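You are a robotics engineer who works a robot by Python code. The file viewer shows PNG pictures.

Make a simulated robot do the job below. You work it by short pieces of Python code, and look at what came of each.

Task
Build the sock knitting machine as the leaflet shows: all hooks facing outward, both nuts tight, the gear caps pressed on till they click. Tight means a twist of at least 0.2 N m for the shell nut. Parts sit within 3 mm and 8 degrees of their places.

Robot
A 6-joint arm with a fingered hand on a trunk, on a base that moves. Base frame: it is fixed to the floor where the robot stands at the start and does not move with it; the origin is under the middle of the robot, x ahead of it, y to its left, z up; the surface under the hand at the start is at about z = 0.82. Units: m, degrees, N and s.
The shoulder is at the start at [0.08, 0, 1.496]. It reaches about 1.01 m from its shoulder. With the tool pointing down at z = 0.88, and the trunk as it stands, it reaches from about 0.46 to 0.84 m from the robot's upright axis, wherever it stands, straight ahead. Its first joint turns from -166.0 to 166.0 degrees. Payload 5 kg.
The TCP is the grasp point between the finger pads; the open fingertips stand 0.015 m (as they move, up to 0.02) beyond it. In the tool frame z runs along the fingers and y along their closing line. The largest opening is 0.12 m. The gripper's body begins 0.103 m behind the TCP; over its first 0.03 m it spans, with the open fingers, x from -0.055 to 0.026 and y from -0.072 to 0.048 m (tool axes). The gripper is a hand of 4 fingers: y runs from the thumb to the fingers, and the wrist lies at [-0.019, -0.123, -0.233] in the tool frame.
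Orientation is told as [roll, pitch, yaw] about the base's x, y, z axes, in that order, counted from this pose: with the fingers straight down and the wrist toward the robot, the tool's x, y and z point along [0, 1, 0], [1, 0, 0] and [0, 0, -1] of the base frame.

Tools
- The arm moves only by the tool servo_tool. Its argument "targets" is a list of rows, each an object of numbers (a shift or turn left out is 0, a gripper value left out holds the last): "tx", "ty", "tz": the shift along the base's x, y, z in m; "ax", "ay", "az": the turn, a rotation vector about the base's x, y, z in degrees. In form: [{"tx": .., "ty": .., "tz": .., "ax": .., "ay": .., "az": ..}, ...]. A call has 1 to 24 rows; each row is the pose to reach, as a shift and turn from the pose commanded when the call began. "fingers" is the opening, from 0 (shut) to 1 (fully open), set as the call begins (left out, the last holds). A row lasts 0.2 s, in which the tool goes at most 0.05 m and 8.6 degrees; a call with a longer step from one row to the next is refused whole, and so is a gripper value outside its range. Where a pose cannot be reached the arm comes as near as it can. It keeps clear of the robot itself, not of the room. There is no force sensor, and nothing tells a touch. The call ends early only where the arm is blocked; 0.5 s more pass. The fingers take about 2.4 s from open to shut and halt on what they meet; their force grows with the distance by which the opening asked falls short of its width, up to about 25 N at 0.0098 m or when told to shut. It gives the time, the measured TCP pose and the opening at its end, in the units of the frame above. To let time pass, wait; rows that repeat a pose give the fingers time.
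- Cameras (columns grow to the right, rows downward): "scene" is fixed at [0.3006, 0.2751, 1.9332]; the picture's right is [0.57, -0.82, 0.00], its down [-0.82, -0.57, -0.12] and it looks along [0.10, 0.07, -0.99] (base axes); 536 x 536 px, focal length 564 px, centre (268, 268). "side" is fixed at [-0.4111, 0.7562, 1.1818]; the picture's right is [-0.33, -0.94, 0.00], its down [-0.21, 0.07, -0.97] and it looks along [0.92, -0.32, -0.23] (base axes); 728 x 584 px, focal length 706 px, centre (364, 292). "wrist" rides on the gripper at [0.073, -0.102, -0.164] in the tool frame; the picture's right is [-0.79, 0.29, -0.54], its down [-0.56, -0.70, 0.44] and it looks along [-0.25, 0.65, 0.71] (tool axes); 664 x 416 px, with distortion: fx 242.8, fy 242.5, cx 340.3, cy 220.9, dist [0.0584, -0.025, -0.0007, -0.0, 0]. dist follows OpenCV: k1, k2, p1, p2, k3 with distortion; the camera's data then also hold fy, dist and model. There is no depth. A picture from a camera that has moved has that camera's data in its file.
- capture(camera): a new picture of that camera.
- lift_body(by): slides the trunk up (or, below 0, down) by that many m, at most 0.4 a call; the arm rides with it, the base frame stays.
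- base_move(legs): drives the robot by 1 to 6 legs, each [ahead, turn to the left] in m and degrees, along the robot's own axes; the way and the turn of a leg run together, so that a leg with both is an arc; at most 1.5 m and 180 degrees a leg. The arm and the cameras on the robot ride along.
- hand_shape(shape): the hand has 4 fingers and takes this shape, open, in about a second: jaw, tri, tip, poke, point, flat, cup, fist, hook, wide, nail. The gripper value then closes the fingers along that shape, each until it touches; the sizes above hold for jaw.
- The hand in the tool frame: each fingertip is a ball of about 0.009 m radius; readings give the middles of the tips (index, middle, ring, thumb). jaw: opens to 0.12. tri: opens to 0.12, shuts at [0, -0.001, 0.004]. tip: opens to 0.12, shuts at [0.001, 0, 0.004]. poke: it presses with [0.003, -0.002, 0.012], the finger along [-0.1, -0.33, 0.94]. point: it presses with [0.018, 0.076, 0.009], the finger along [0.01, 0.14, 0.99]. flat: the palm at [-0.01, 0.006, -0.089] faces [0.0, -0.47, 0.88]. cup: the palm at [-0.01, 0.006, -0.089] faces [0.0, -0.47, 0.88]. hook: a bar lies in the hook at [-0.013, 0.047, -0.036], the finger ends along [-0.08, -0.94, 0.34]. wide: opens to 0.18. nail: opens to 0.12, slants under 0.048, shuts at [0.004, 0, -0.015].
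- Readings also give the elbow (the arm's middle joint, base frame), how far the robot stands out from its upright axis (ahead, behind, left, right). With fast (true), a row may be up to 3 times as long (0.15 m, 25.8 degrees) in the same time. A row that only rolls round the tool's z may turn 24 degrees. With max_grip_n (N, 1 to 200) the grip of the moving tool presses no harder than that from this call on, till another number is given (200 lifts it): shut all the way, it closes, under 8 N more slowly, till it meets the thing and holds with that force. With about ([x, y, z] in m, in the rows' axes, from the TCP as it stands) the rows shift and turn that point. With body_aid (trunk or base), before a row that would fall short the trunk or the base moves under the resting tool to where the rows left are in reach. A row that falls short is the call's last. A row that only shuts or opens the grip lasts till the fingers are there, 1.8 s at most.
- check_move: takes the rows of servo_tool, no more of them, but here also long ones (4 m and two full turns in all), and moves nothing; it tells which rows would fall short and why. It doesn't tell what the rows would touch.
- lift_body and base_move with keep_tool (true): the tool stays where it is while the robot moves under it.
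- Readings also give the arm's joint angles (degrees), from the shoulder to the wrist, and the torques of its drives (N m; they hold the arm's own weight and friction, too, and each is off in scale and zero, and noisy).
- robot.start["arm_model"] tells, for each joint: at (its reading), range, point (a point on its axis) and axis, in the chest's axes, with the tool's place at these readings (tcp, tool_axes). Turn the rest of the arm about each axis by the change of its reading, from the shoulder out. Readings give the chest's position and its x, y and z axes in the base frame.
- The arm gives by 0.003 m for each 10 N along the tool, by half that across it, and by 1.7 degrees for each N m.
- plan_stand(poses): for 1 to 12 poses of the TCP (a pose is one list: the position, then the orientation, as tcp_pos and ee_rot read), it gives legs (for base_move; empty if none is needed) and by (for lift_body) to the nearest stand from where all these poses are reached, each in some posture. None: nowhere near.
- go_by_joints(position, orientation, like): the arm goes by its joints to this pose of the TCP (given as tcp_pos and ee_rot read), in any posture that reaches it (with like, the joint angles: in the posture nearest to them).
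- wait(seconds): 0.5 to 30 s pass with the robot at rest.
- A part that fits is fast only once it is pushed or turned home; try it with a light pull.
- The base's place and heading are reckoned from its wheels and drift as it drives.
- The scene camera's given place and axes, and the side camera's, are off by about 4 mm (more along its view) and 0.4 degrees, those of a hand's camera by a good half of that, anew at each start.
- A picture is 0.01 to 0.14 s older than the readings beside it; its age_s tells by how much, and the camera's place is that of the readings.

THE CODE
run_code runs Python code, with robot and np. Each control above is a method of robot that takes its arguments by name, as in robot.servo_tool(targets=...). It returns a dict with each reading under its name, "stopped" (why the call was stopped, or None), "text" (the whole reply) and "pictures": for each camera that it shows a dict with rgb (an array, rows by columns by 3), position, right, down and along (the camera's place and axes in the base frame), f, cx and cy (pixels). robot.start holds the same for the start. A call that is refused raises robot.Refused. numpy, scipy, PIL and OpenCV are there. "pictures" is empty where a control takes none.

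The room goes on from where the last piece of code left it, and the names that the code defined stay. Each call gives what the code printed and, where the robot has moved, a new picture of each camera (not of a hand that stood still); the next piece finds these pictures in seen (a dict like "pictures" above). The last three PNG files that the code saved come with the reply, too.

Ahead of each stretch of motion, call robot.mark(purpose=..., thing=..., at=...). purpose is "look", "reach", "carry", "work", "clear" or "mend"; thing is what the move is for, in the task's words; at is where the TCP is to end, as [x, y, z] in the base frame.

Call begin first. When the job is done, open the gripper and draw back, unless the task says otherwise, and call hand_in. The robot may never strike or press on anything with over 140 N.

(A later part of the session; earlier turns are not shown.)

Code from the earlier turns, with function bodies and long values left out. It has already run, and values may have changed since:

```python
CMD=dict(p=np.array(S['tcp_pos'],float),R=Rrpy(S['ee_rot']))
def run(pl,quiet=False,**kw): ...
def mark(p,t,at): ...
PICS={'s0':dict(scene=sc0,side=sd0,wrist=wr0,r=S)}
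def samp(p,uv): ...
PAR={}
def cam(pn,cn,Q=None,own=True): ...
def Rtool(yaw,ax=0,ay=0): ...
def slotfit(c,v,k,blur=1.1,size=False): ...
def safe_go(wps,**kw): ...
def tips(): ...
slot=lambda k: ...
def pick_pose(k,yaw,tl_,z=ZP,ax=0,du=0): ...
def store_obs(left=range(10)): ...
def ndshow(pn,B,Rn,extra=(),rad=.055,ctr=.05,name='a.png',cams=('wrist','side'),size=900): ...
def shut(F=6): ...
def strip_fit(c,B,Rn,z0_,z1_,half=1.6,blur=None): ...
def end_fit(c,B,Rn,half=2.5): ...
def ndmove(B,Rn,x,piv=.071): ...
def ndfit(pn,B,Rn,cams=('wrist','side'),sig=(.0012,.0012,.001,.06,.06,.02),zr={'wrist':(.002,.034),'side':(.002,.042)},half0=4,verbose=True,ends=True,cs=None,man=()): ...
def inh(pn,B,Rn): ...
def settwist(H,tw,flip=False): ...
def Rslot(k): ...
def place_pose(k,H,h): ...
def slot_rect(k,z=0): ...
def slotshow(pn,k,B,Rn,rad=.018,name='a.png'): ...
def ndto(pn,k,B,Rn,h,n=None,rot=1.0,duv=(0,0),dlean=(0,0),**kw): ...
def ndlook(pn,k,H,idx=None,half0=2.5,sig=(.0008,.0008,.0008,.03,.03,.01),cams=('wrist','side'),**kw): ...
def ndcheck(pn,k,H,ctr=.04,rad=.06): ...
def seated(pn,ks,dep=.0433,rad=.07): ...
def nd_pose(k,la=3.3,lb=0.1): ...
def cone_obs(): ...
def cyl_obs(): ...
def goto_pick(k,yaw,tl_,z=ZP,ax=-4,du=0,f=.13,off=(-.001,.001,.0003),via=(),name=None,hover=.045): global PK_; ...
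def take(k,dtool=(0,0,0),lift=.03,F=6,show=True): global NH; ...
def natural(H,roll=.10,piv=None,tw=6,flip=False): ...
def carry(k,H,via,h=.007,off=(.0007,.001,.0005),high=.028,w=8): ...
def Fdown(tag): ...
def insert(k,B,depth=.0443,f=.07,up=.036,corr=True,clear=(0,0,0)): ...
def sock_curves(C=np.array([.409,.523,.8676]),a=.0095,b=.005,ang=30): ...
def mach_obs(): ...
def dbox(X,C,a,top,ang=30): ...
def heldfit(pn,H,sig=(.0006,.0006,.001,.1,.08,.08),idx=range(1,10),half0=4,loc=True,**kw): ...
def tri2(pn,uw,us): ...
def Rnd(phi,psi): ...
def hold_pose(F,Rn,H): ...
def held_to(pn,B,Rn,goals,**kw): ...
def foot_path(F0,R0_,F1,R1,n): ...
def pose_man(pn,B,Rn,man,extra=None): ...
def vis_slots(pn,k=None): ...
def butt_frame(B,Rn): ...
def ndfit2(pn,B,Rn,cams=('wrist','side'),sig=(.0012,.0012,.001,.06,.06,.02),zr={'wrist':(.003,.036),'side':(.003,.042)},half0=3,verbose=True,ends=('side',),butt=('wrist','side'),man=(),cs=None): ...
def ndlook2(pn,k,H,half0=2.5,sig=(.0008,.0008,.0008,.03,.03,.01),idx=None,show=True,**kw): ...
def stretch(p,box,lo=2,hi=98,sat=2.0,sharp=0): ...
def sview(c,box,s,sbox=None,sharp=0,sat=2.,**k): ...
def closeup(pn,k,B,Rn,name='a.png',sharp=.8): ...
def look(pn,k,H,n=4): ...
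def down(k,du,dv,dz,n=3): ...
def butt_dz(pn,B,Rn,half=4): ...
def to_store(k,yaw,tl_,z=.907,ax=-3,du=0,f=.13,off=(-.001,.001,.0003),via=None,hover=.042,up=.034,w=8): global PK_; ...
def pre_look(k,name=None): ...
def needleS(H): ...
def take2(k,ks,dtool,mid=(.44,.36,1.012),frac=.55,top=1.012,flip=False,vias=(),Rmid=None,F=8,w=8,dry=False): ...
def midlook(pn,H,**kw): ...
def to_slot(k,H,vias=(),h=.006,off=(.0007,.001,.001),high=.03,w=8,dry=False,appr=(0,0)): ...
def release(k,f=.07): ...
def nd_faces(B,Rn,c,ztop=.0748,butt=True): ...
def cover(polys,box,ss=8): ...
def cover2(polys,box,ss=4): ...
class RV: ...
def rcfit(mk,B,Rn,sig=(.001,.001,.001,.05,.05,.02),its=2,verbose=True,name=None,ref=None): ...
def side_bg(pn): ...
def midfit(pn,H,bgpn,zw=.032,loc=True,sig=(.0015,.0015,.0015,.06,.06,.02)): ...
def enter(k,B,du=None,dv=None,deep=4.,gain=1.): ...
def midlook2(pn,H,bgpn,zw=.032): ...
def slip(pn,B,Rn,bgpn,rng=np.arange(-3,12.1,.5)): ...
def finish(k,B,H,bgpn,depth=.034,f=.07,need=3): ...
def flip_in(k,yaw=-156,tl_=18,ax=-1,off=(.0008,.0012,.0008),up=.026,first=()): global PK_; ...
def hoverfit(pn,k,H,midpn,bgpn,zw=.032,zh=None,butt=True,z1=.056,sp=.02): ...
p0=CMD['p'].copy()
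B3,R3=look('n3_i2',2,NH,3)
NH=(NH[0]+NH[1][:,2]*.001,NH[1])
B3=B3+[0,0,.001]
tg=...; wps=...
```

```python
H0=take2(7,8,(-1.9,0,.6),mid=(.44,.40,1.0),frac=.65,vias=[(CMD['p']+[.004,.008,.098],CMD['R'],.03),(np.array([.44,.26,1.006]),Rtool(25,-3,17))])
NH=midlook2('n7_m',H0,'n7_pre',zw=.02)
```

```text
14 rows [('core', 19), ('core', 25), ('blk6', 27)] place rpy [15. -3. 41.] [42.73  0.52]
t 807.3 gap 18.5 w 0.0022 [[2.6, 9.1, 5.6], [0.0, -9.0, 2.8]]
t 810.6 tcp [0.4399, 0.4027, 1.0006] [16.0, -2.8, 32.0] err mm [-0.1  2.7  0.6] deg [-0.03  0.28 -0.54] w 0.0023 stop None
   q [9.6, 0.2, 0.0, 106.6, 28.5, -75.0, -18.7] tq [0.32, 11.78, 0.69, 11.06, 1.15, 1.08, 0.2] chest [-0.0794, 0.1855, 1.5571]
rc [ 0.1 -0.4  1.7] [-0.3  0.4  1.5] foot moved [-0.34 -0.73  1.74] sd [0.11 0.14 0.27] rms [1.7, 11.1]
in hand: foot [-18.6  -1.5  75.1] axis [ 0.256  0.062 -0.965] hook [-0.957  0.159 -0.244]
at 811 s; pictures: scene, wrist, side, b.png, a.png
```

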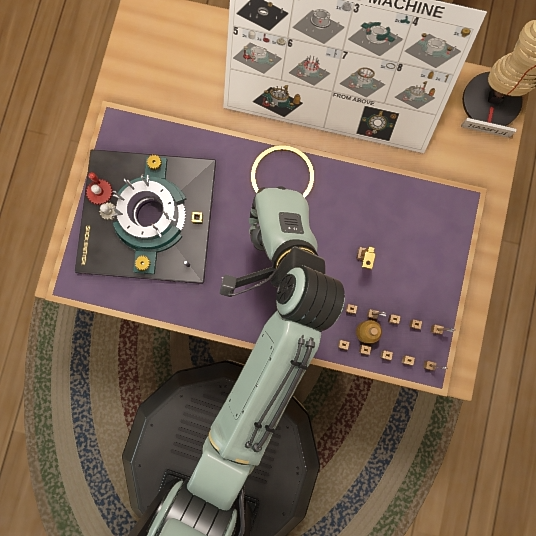

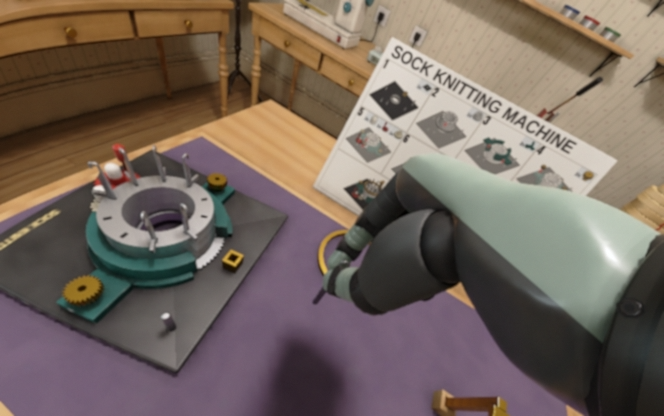

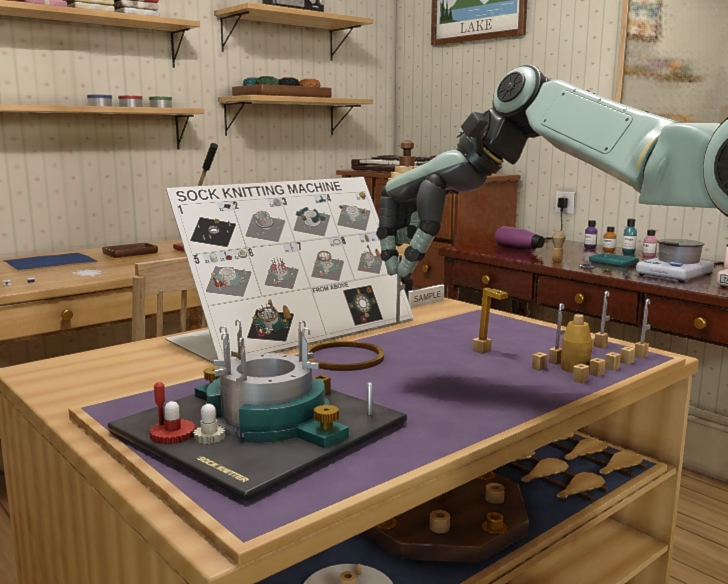

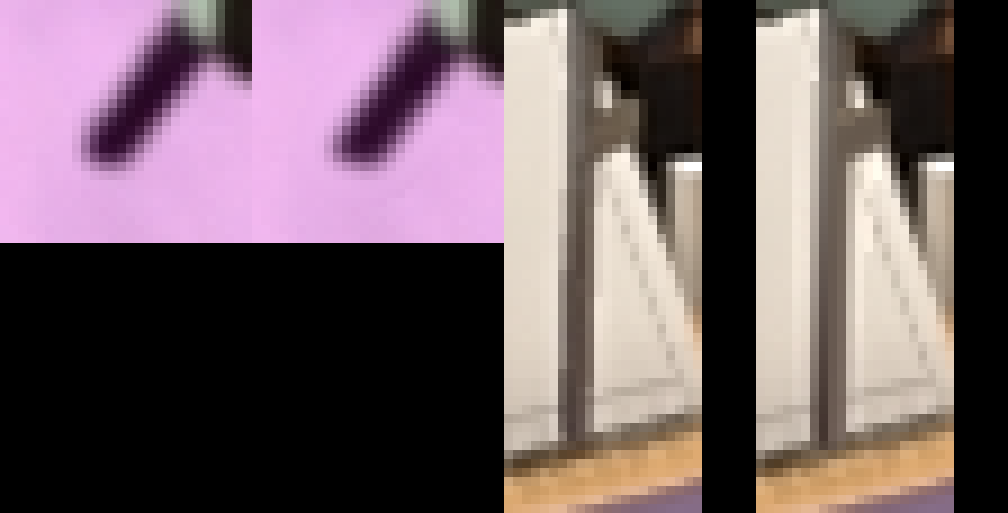

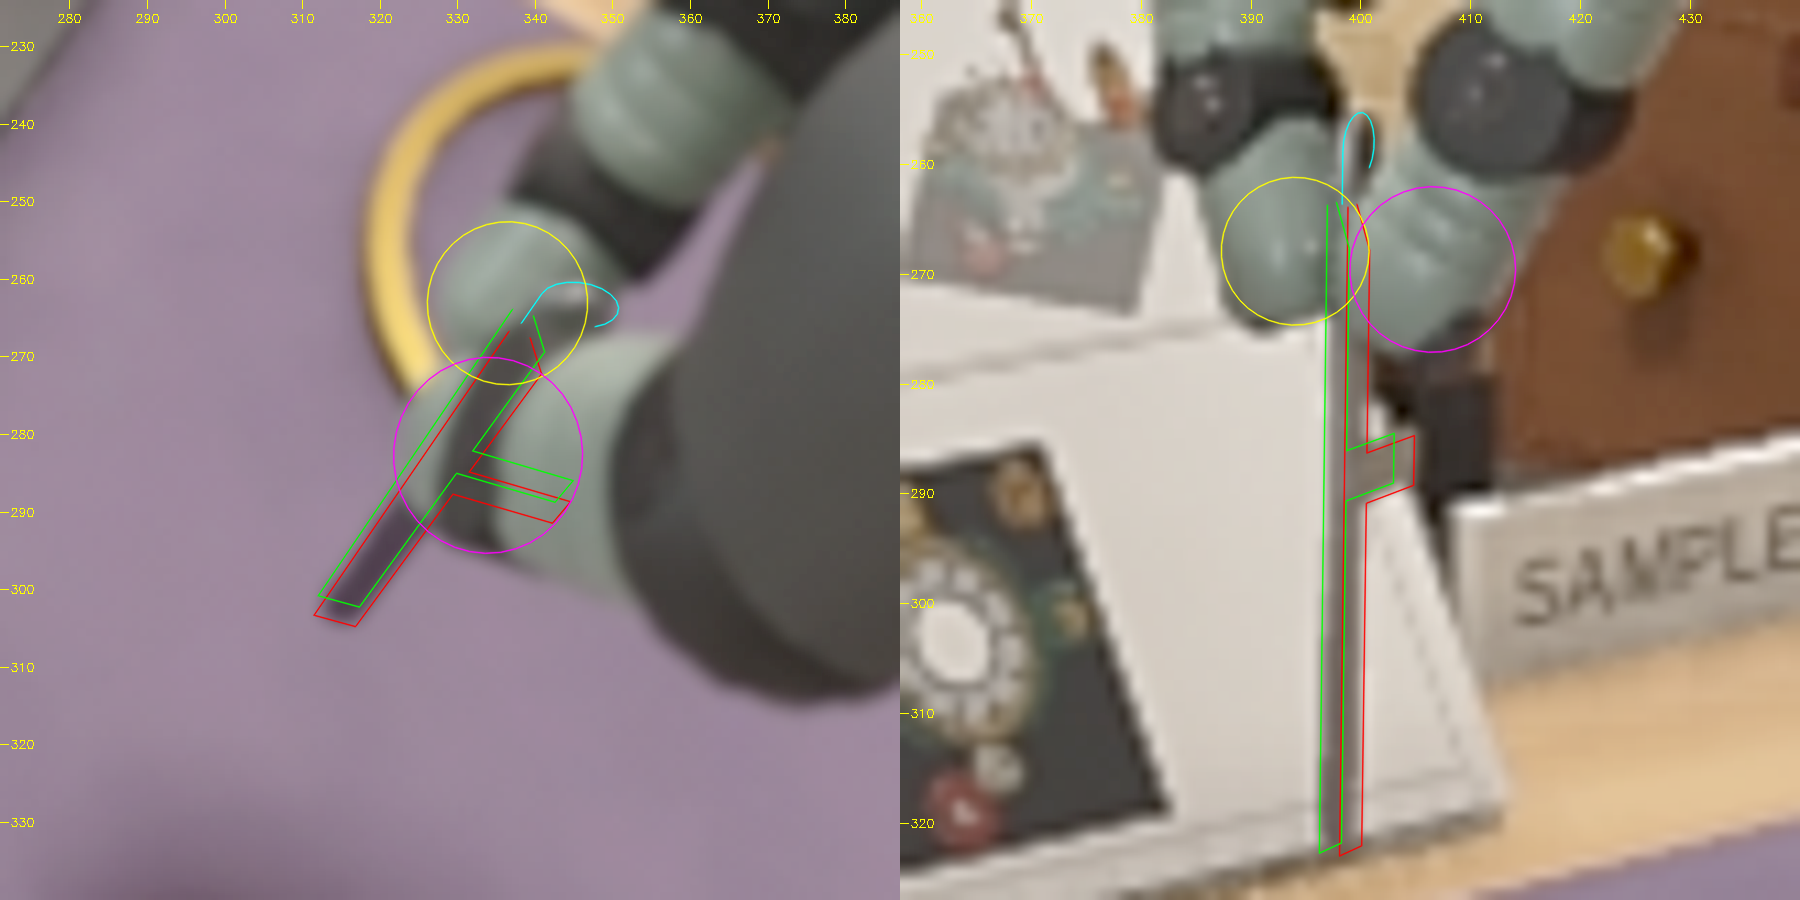

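```python
NH=settwist(NH,8)
to_slot(8,NH,appr=(.011,-.010),high=.012)
B1,R1=look('n7_o',8,NH);print(np.round((B1-slot(8))@Rslot(8)*1e3,2))
B1,R1,NH1=hoverfit('n7_o',8,NH,'n7_m','n7_m',zw=.02)
```

```text
rpy [14.9 -3.6 38.9] 7 rows [('h7', 143), ('h7', 113), ('h7', 72), ('h7', 40), ('h7', 29), ('s7', 26), ('h7', 23)] ('h7', 23) [44.12  0.53]
t 812.5 tcp [0.3951, 0.5675, 0.9875] [14.8, -3.2, 38.7] err mm [-0.7 -1.2 -2.1] deg [-0.3   0.25 -0.22] w 0.0026 stop None
   q [-14.4, 3.5, 0.0, 100.9, 17.9, -65.6, -4.1] tq [0.12, 13.36, 1.24, 11.54, 0.74, 1.25, 0.14] chest [-0.0791, 0.1859, 1.5571]
true-cmd [-1.3 -2.  -1.9] t 812.5
[ 0.28 -1.69  5.1 ]
hf [ 0.  -0.9  0.2] [ 0.6  0.1  0.  -0.5] foot moved [ 0.56 -0.11  0.23] rms [1.7, 9.4]
in hand: foot [-19.1  -1.5  74.7] axis [ 0.261  0.05  -0.964] hook [-0.955  0.16  -0.25 ]
foot-slot (u,v,z) [ 0.84 -1.81  5.33] lean u,v [-0.5 -0.2] twist -0.1
at 813 s; pictures: scene, wrist, side, a.png
```

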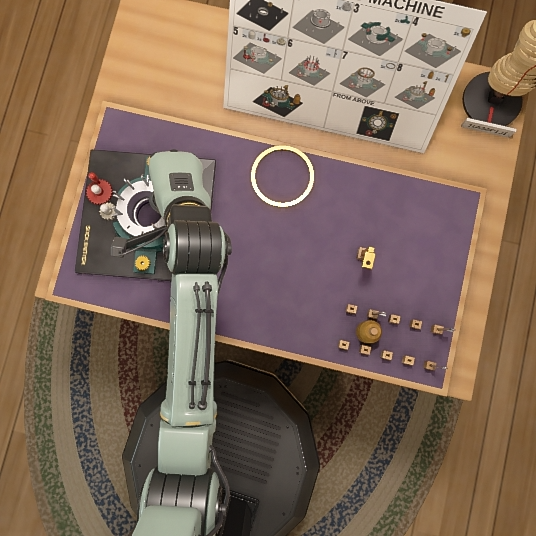

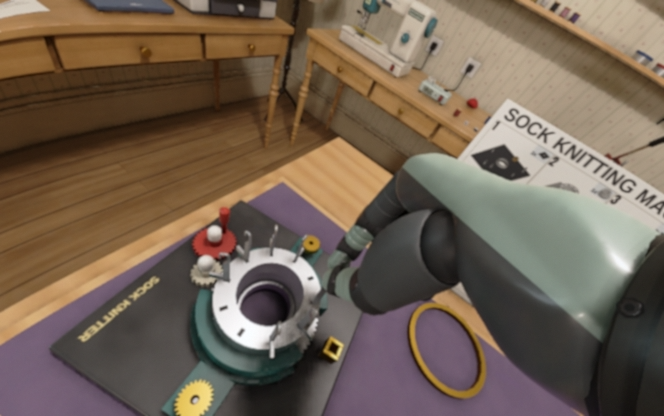

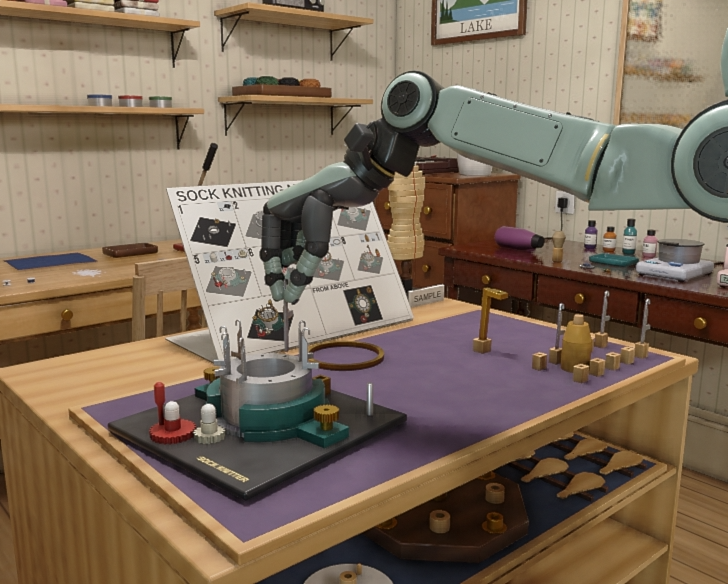

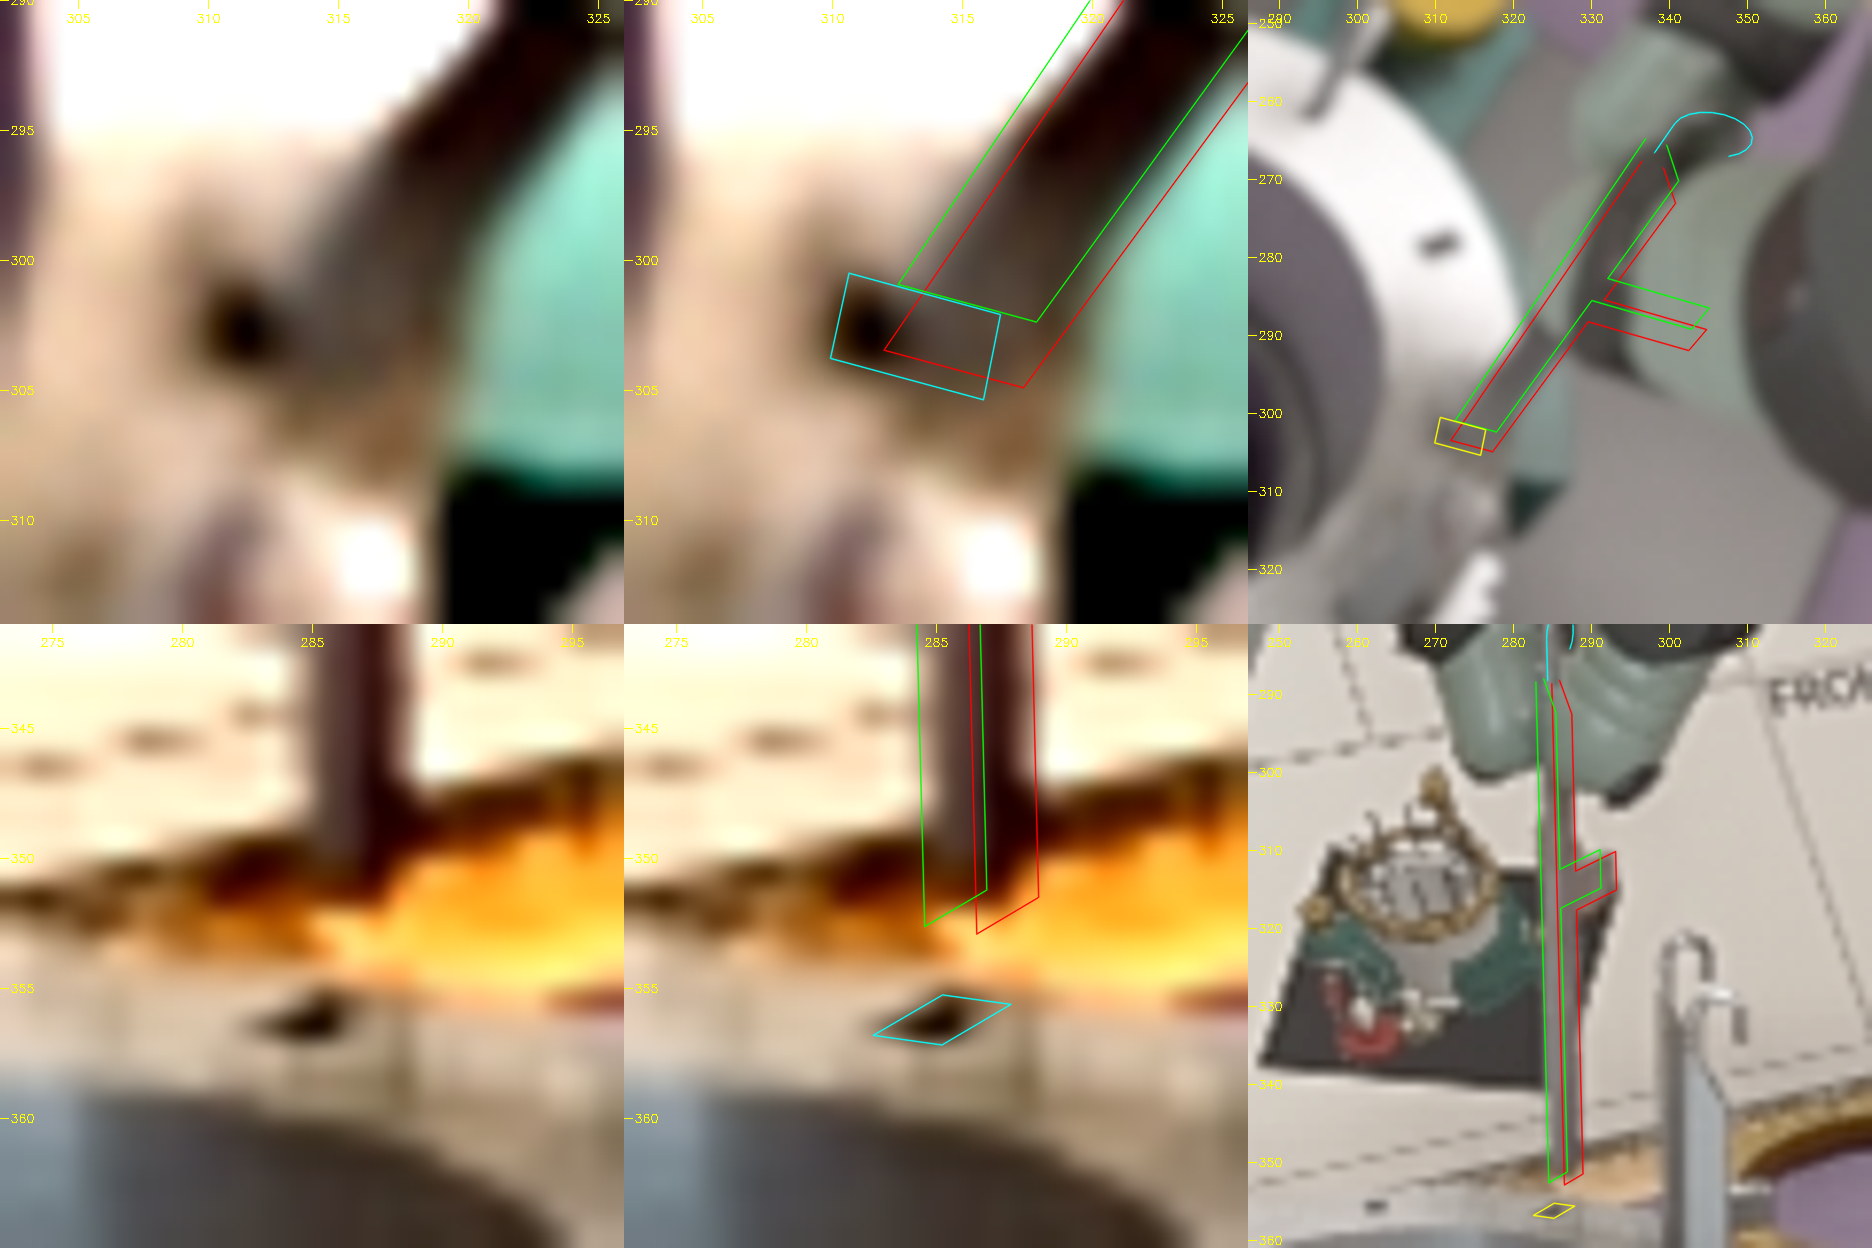

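```python
for pn in('rec13','n5_m','n8_m','n3_m','n7_m'):
    c=cam(pn,'side');samp(PICS[pn]['side'],np.zeros((1,2)));c=cam(pn,'side');print(pn,[(k,np.round(slotfit(c,PAR['cyl2'],k,.5)[1],2).tolist()) for k in(4,5,8,9)])
NH=NH1;ndto('n7_o',8,B1,R1,.0014,duv=(0,.3))
B2,R2=look('n7_o2',8,NH);print(np.round((B2-slot(8))@Rslot(8)*1e3,2));B2,R2,NH1=hoverfit('n7_o2',8,NH,'n7_m','n7_m',zw=.02)
```

```text
rec13 [(4, [0.71, 0.04]), (5, [0.45, -0.31]), (8, [0.07, -0.19]), (9, [-0.14, -0.01])]
n5_m [(4, [0.42, 0.06]), (5, [0.05, -0.33]), (8, [0.19, 0.02]), (9, [-0.14, 0.01])]
n8_m [(4, [0.48, -0.04]), (5, [0.05, -0.31]), (8, [0.12, 0.06]), (9, [-0.13, 0.03])]
n3_m [(4, [0.51, -0.13]), (5, [0.02, -0.31]), (8, [-0.04, 0.09]), (9, [0.1, 0.04])]
n7_m [(4, [0.58, 0.02]), (5, [0.0, -0.32]), (8, [-0.24, 0.33]), (9, [-0.24, 0.23])]
true-cmd [-1.3 -1.1 -1.3] t 813.2
[-0.76  1.52  2.05]
hf [-0.5 -0.7  0. ] [ 0.6  0.2  0.2 -0.8] foot moved [0.44 0.01 0.02] rms [1.7, 9.0]
in hand: foot [-19.5  -1.4  74.6] axis [ 0.271  0.039 -0.962] hook [-0.951  0.164 -0.262]
foot-slot (u,v,z) [-0.32  1.53  2.07] lean u,v [-0.6 -1. ] twist 0.2
at 813 s; pictures: scene, wrist, side, a.png
```

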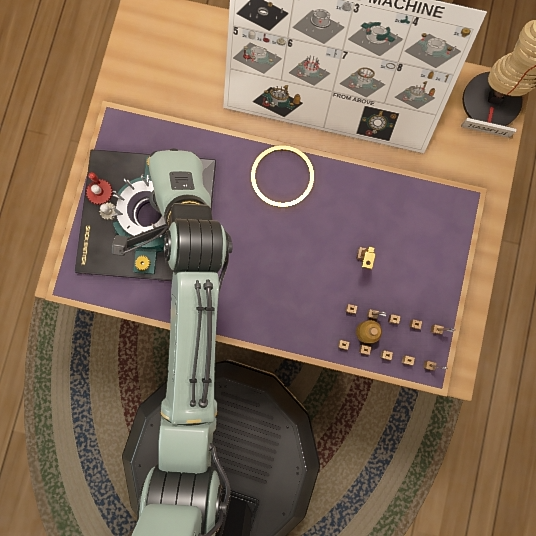

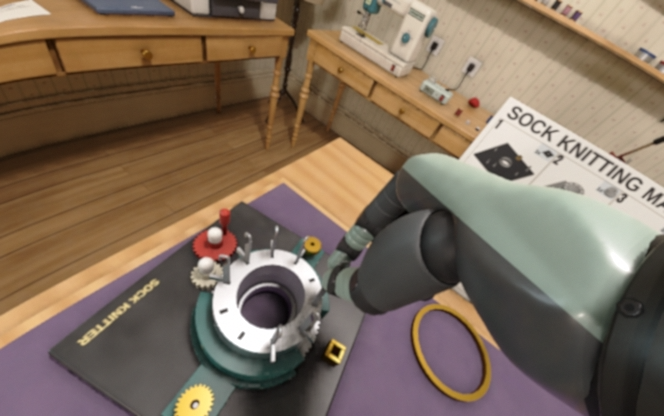

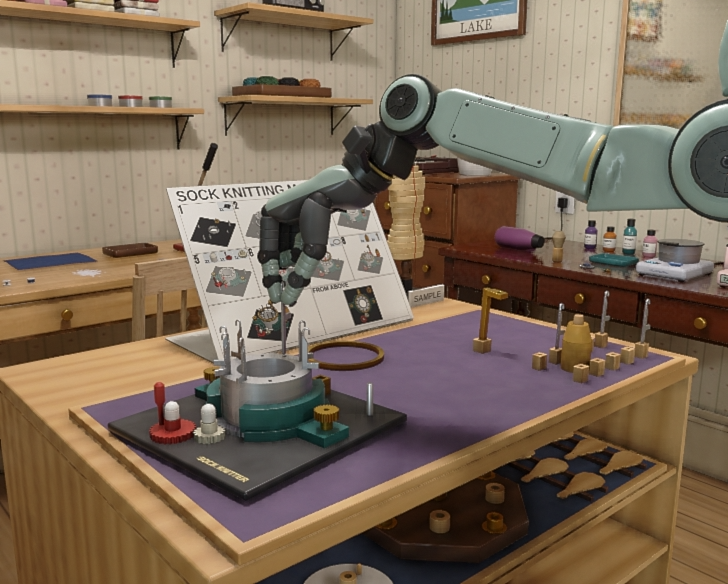

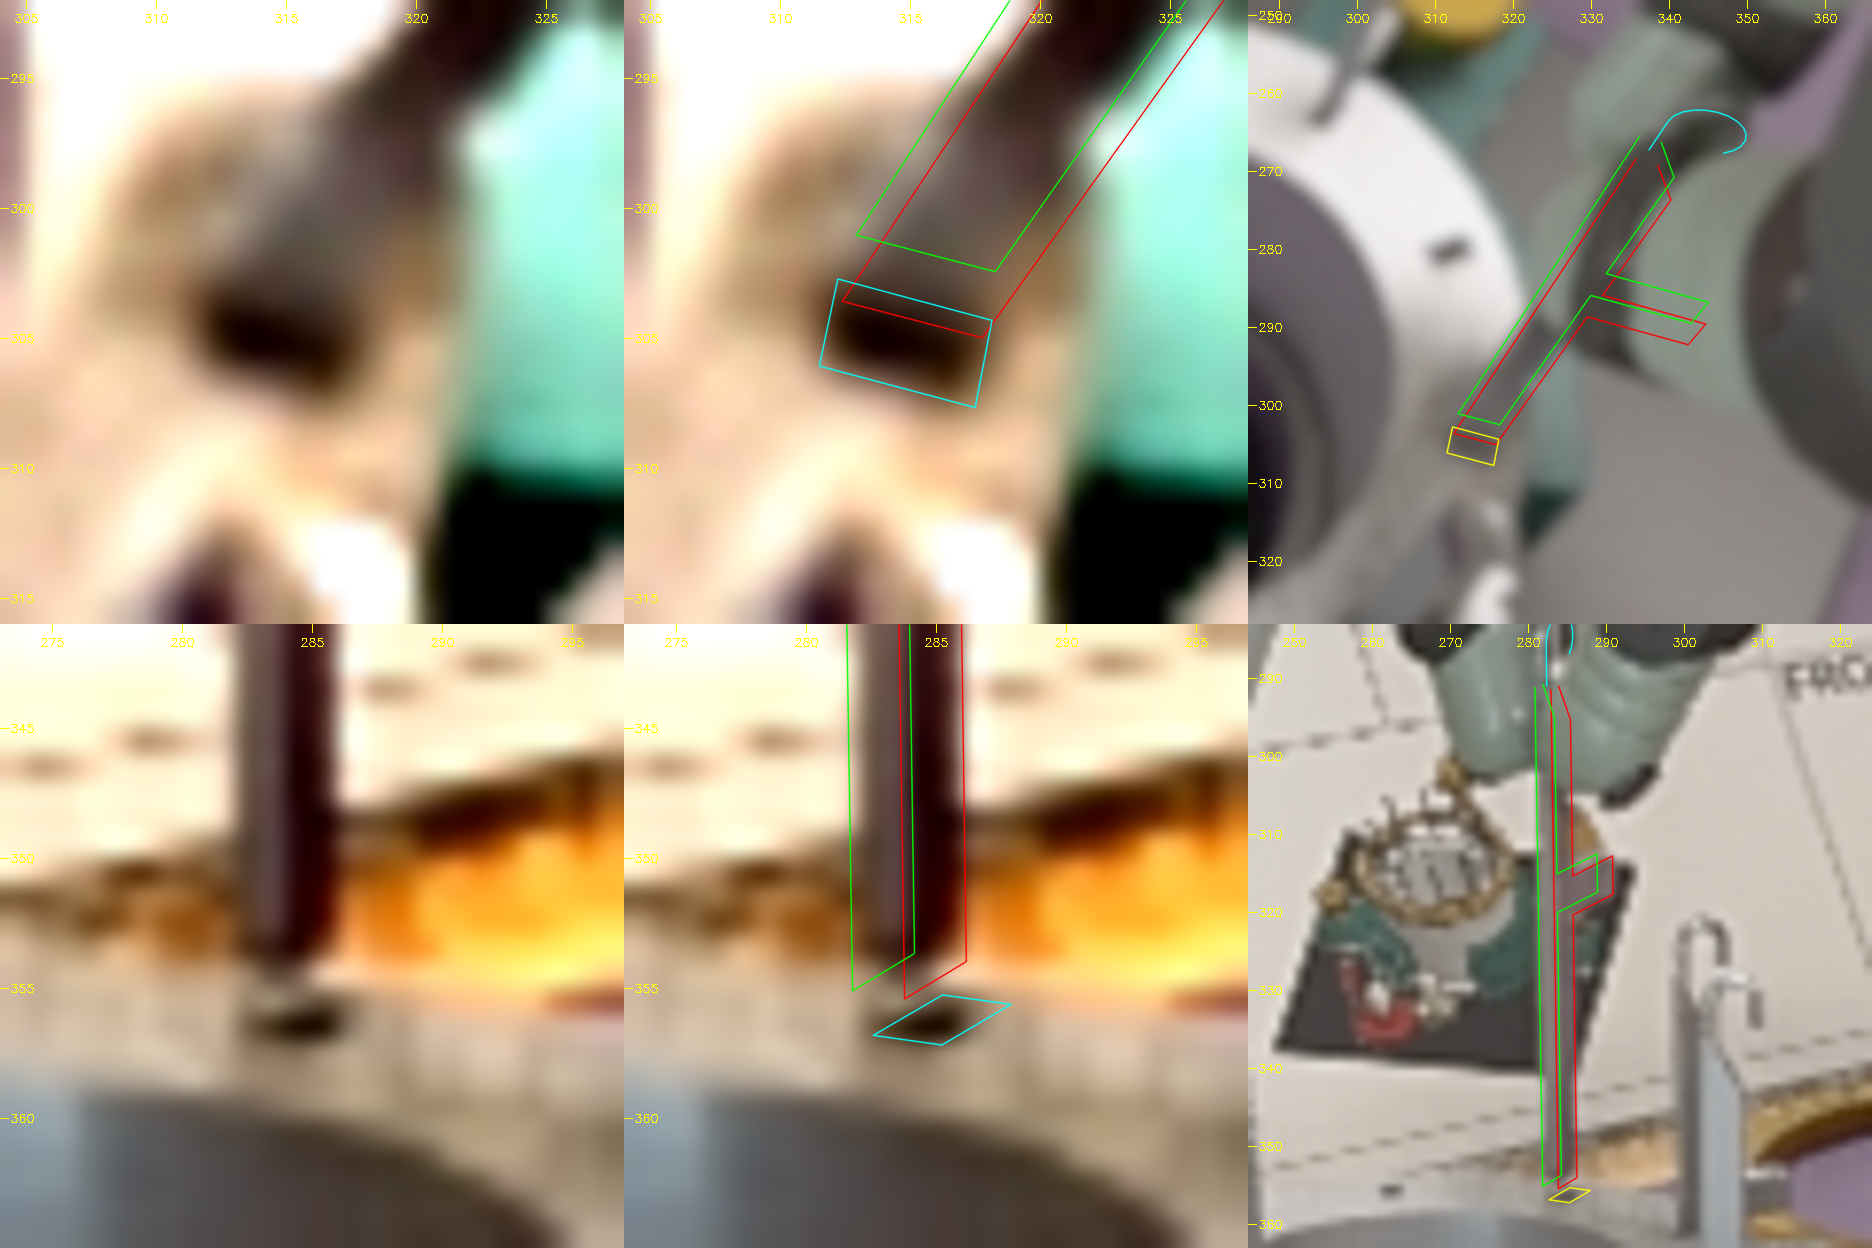

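```python
NH=NH1;down(8,.2,-.75,1.0,2)
B2,R2=look('n7_o3',8,NH);print(np.round((B2-slot(8))@Rslot(8)*1e3,2));B2,R2,NH1=hoverfit('n7_o3',8,NH,'n7_m','n7_m',zw=.02)
```

```text
true-cmd [-1.5 -1.9 -0.6] t 814.0
[0.48 0.08 1.74]
hf [-0.4 -0.2 -0.9] [ 0.5  0.4  0.3 -0.7] foot moved [-0.03  0.38 -0.94] rms [1.7, 9.7]
in hand: foot [-19.7  -1.   75.5] axis [ 0.274  0.03  -0.961] hook [-0.949  0.17  -0.266]
foot-slot (u,v,z) [0.46 0.47 0.81] lean u,v [-0.9 -1.5] twist 0.3
at 814 s; pictures: scene, wrist, side, a.png
```

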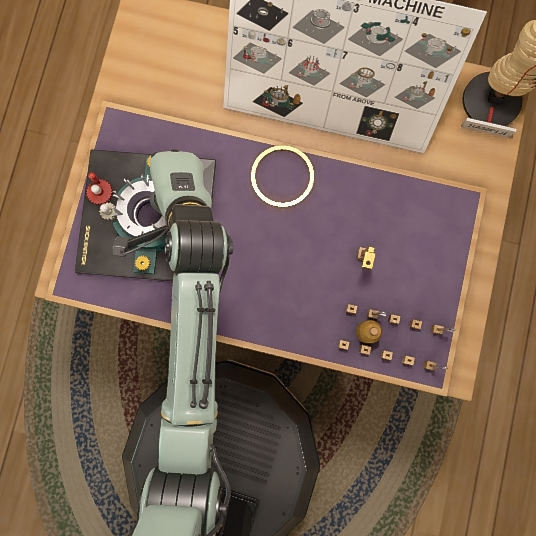

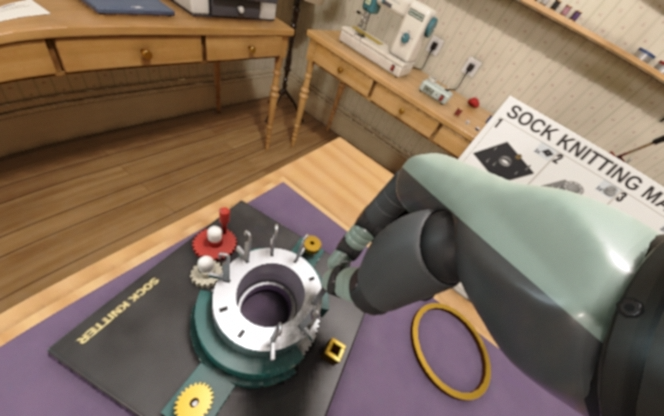

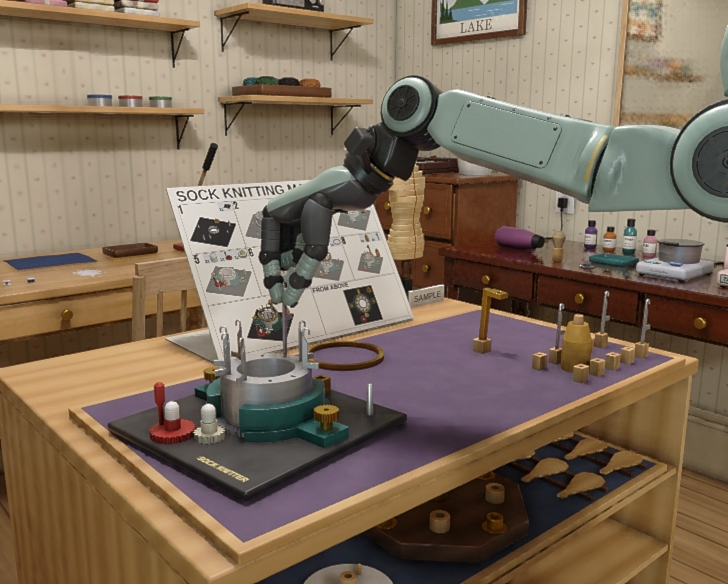

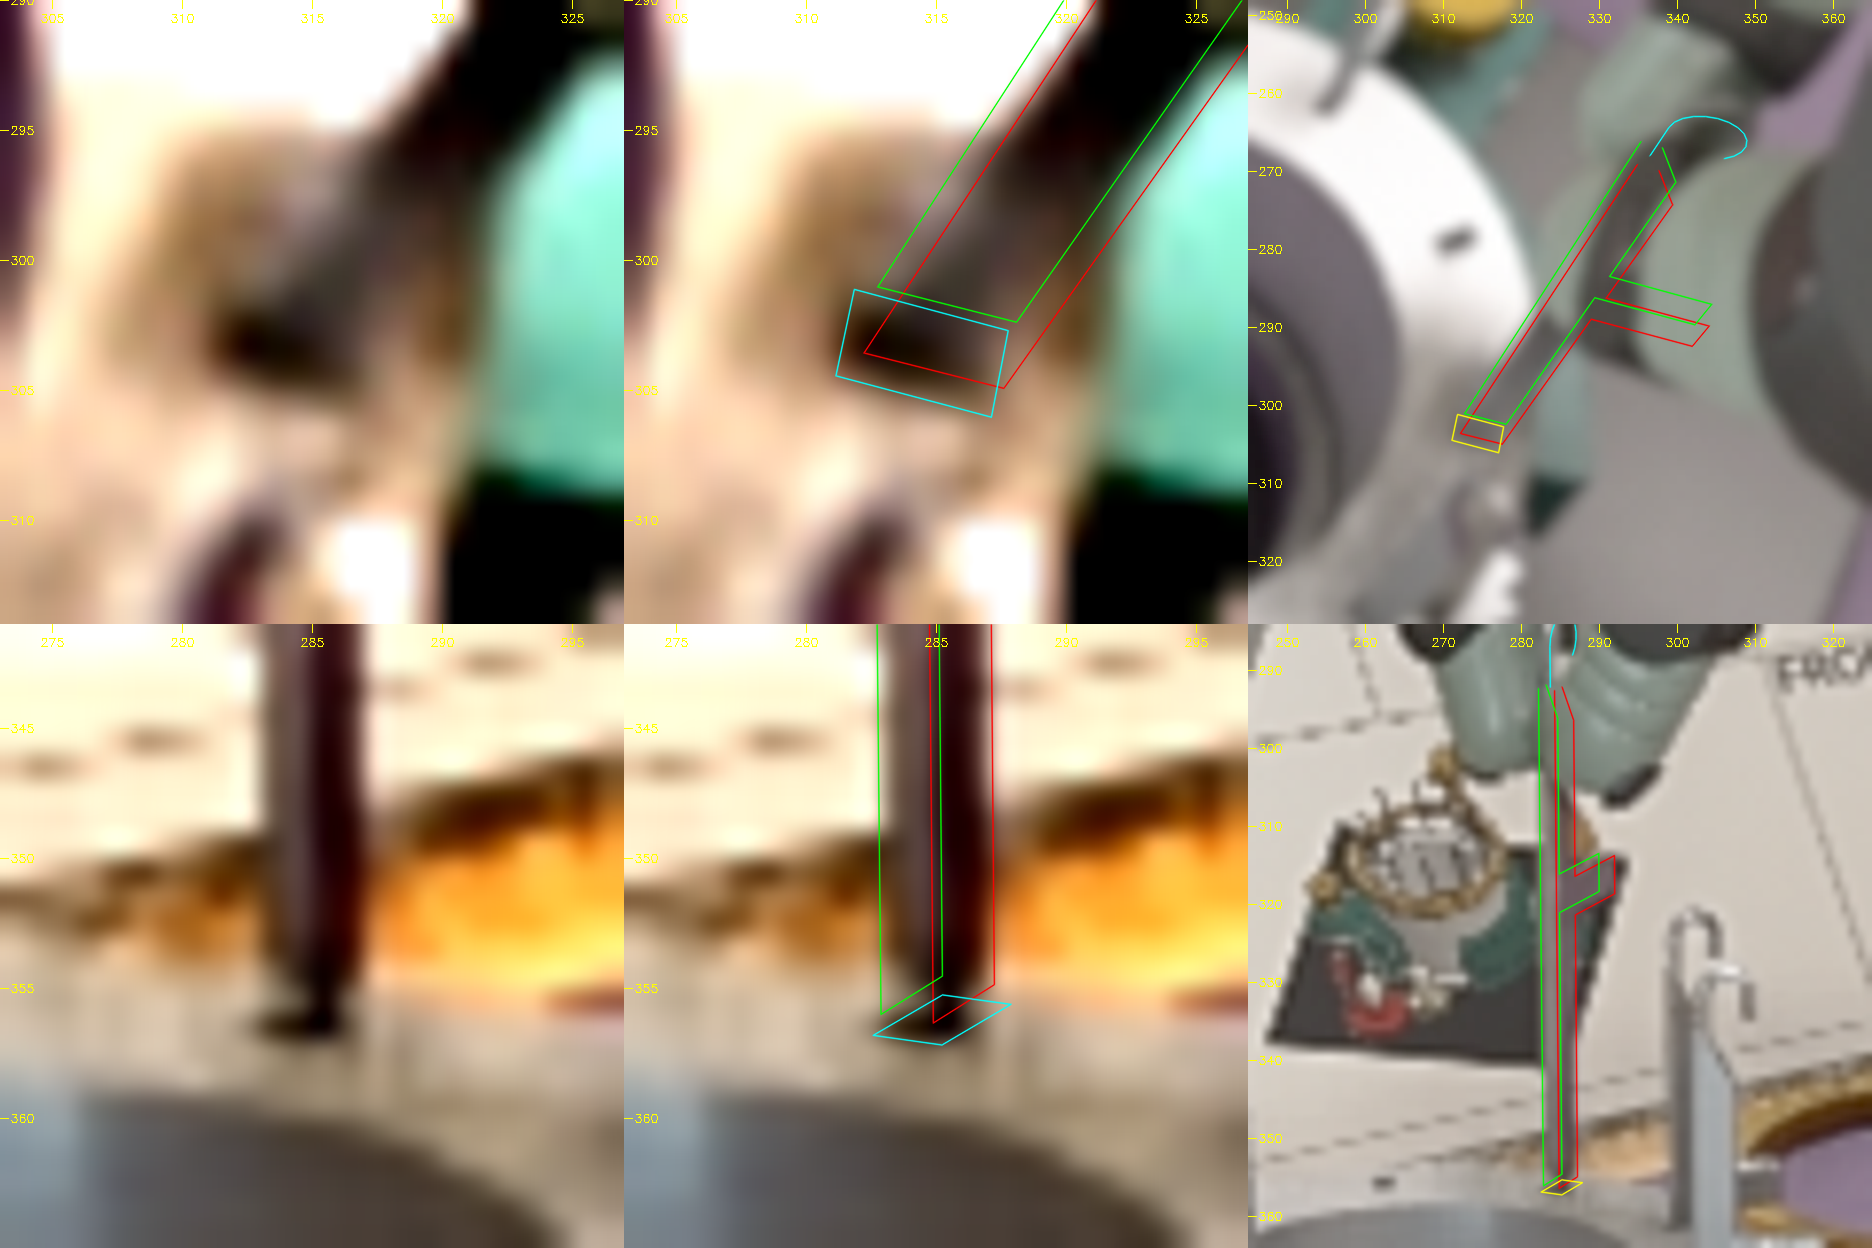

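```python
import inspect
NH=NH1
mark('carry','needle',CMD['p']+[0,0,-.005])
enter(8,B2,du=-.2,dv=0)
print('F',Fdown(''))
B3,R3=look('n7_i',8,NH,3);closeup('n7_i',8,B3,R3);print(slip('n7_i',B3,R3,'n7_m'))
```

```text
t 815.1 yaw 39 F [-0.2  0.4  0.2] Tz 0.05 w 0.0026 [[3.4, 9.0, 4.1], [0.0, -9.0, 2.8]] err [ 0.1 -1.1  0.2]
F 0.20027312025504432
true-cmd [-1.2 -1.  -0.2] t 815.1
foot-slot (u,v,z) [-0.27  1.24 -3.66] lean u,v [-0.8 -1.4] twist 0.5
(1.5, 20.7, 21.3)
at 815 s; pictures: scene, wrist, side, a.png
```

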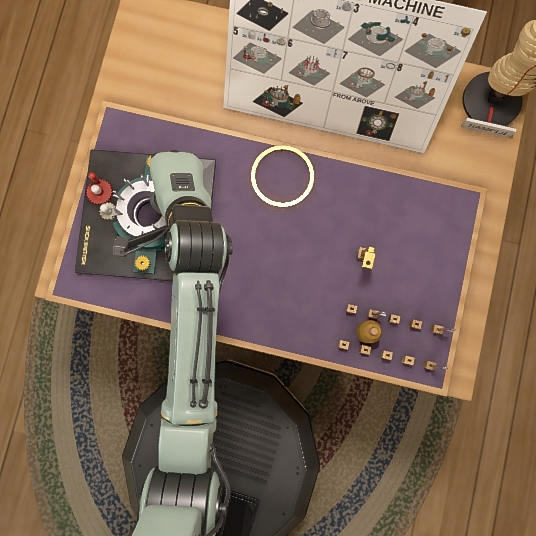

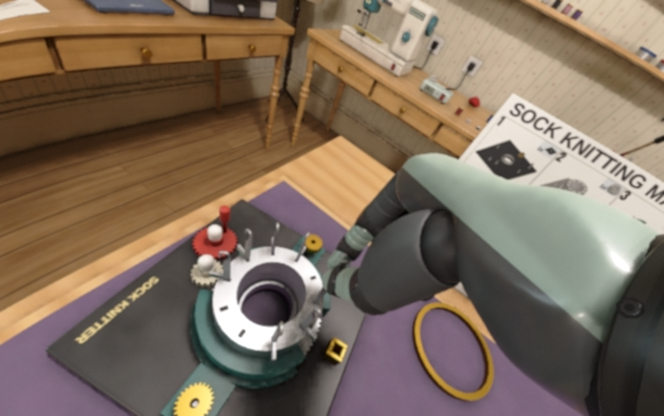

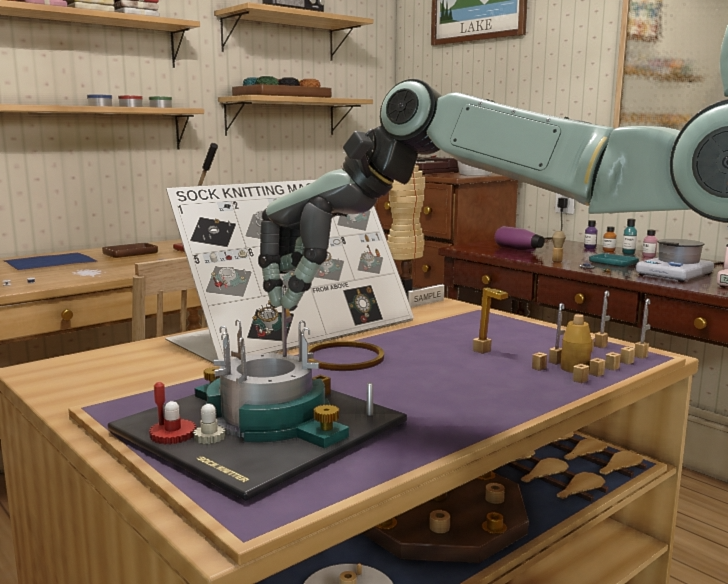

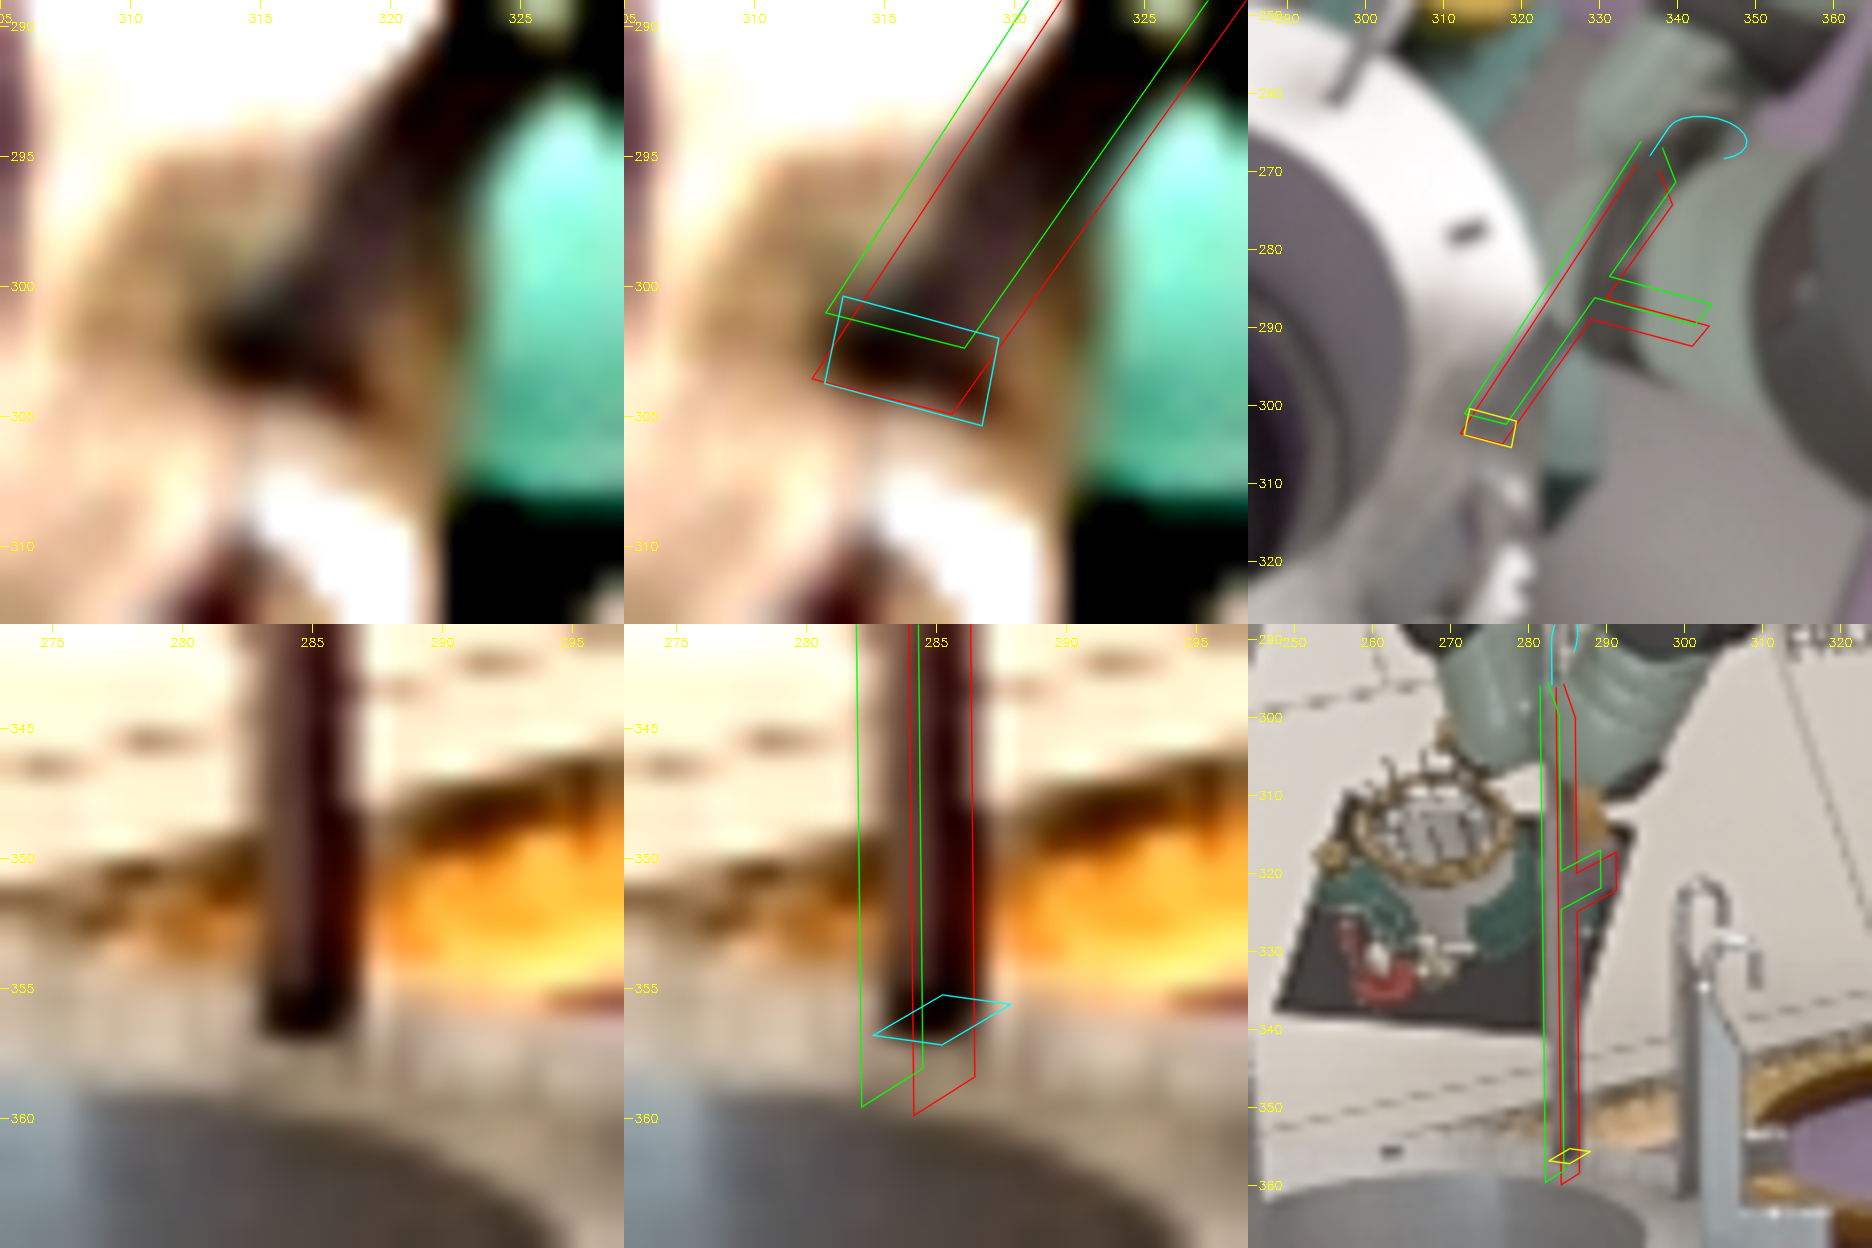

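```python
B3c=slot(8)+Rslot(8)@[0,.0002,-.0036]
finish(8,B3c,NH,'n7_m')
```

```text
depth 15 ('h7', 3)
true-cmd [-0.9 -0.7  0.4] t 815.7
[ -0.3   1.4 -14.4] (1.5, 15.7, 17.6)
NOT RELEASED
at 816 s; pictures: scene, wrist, side, b.png
```

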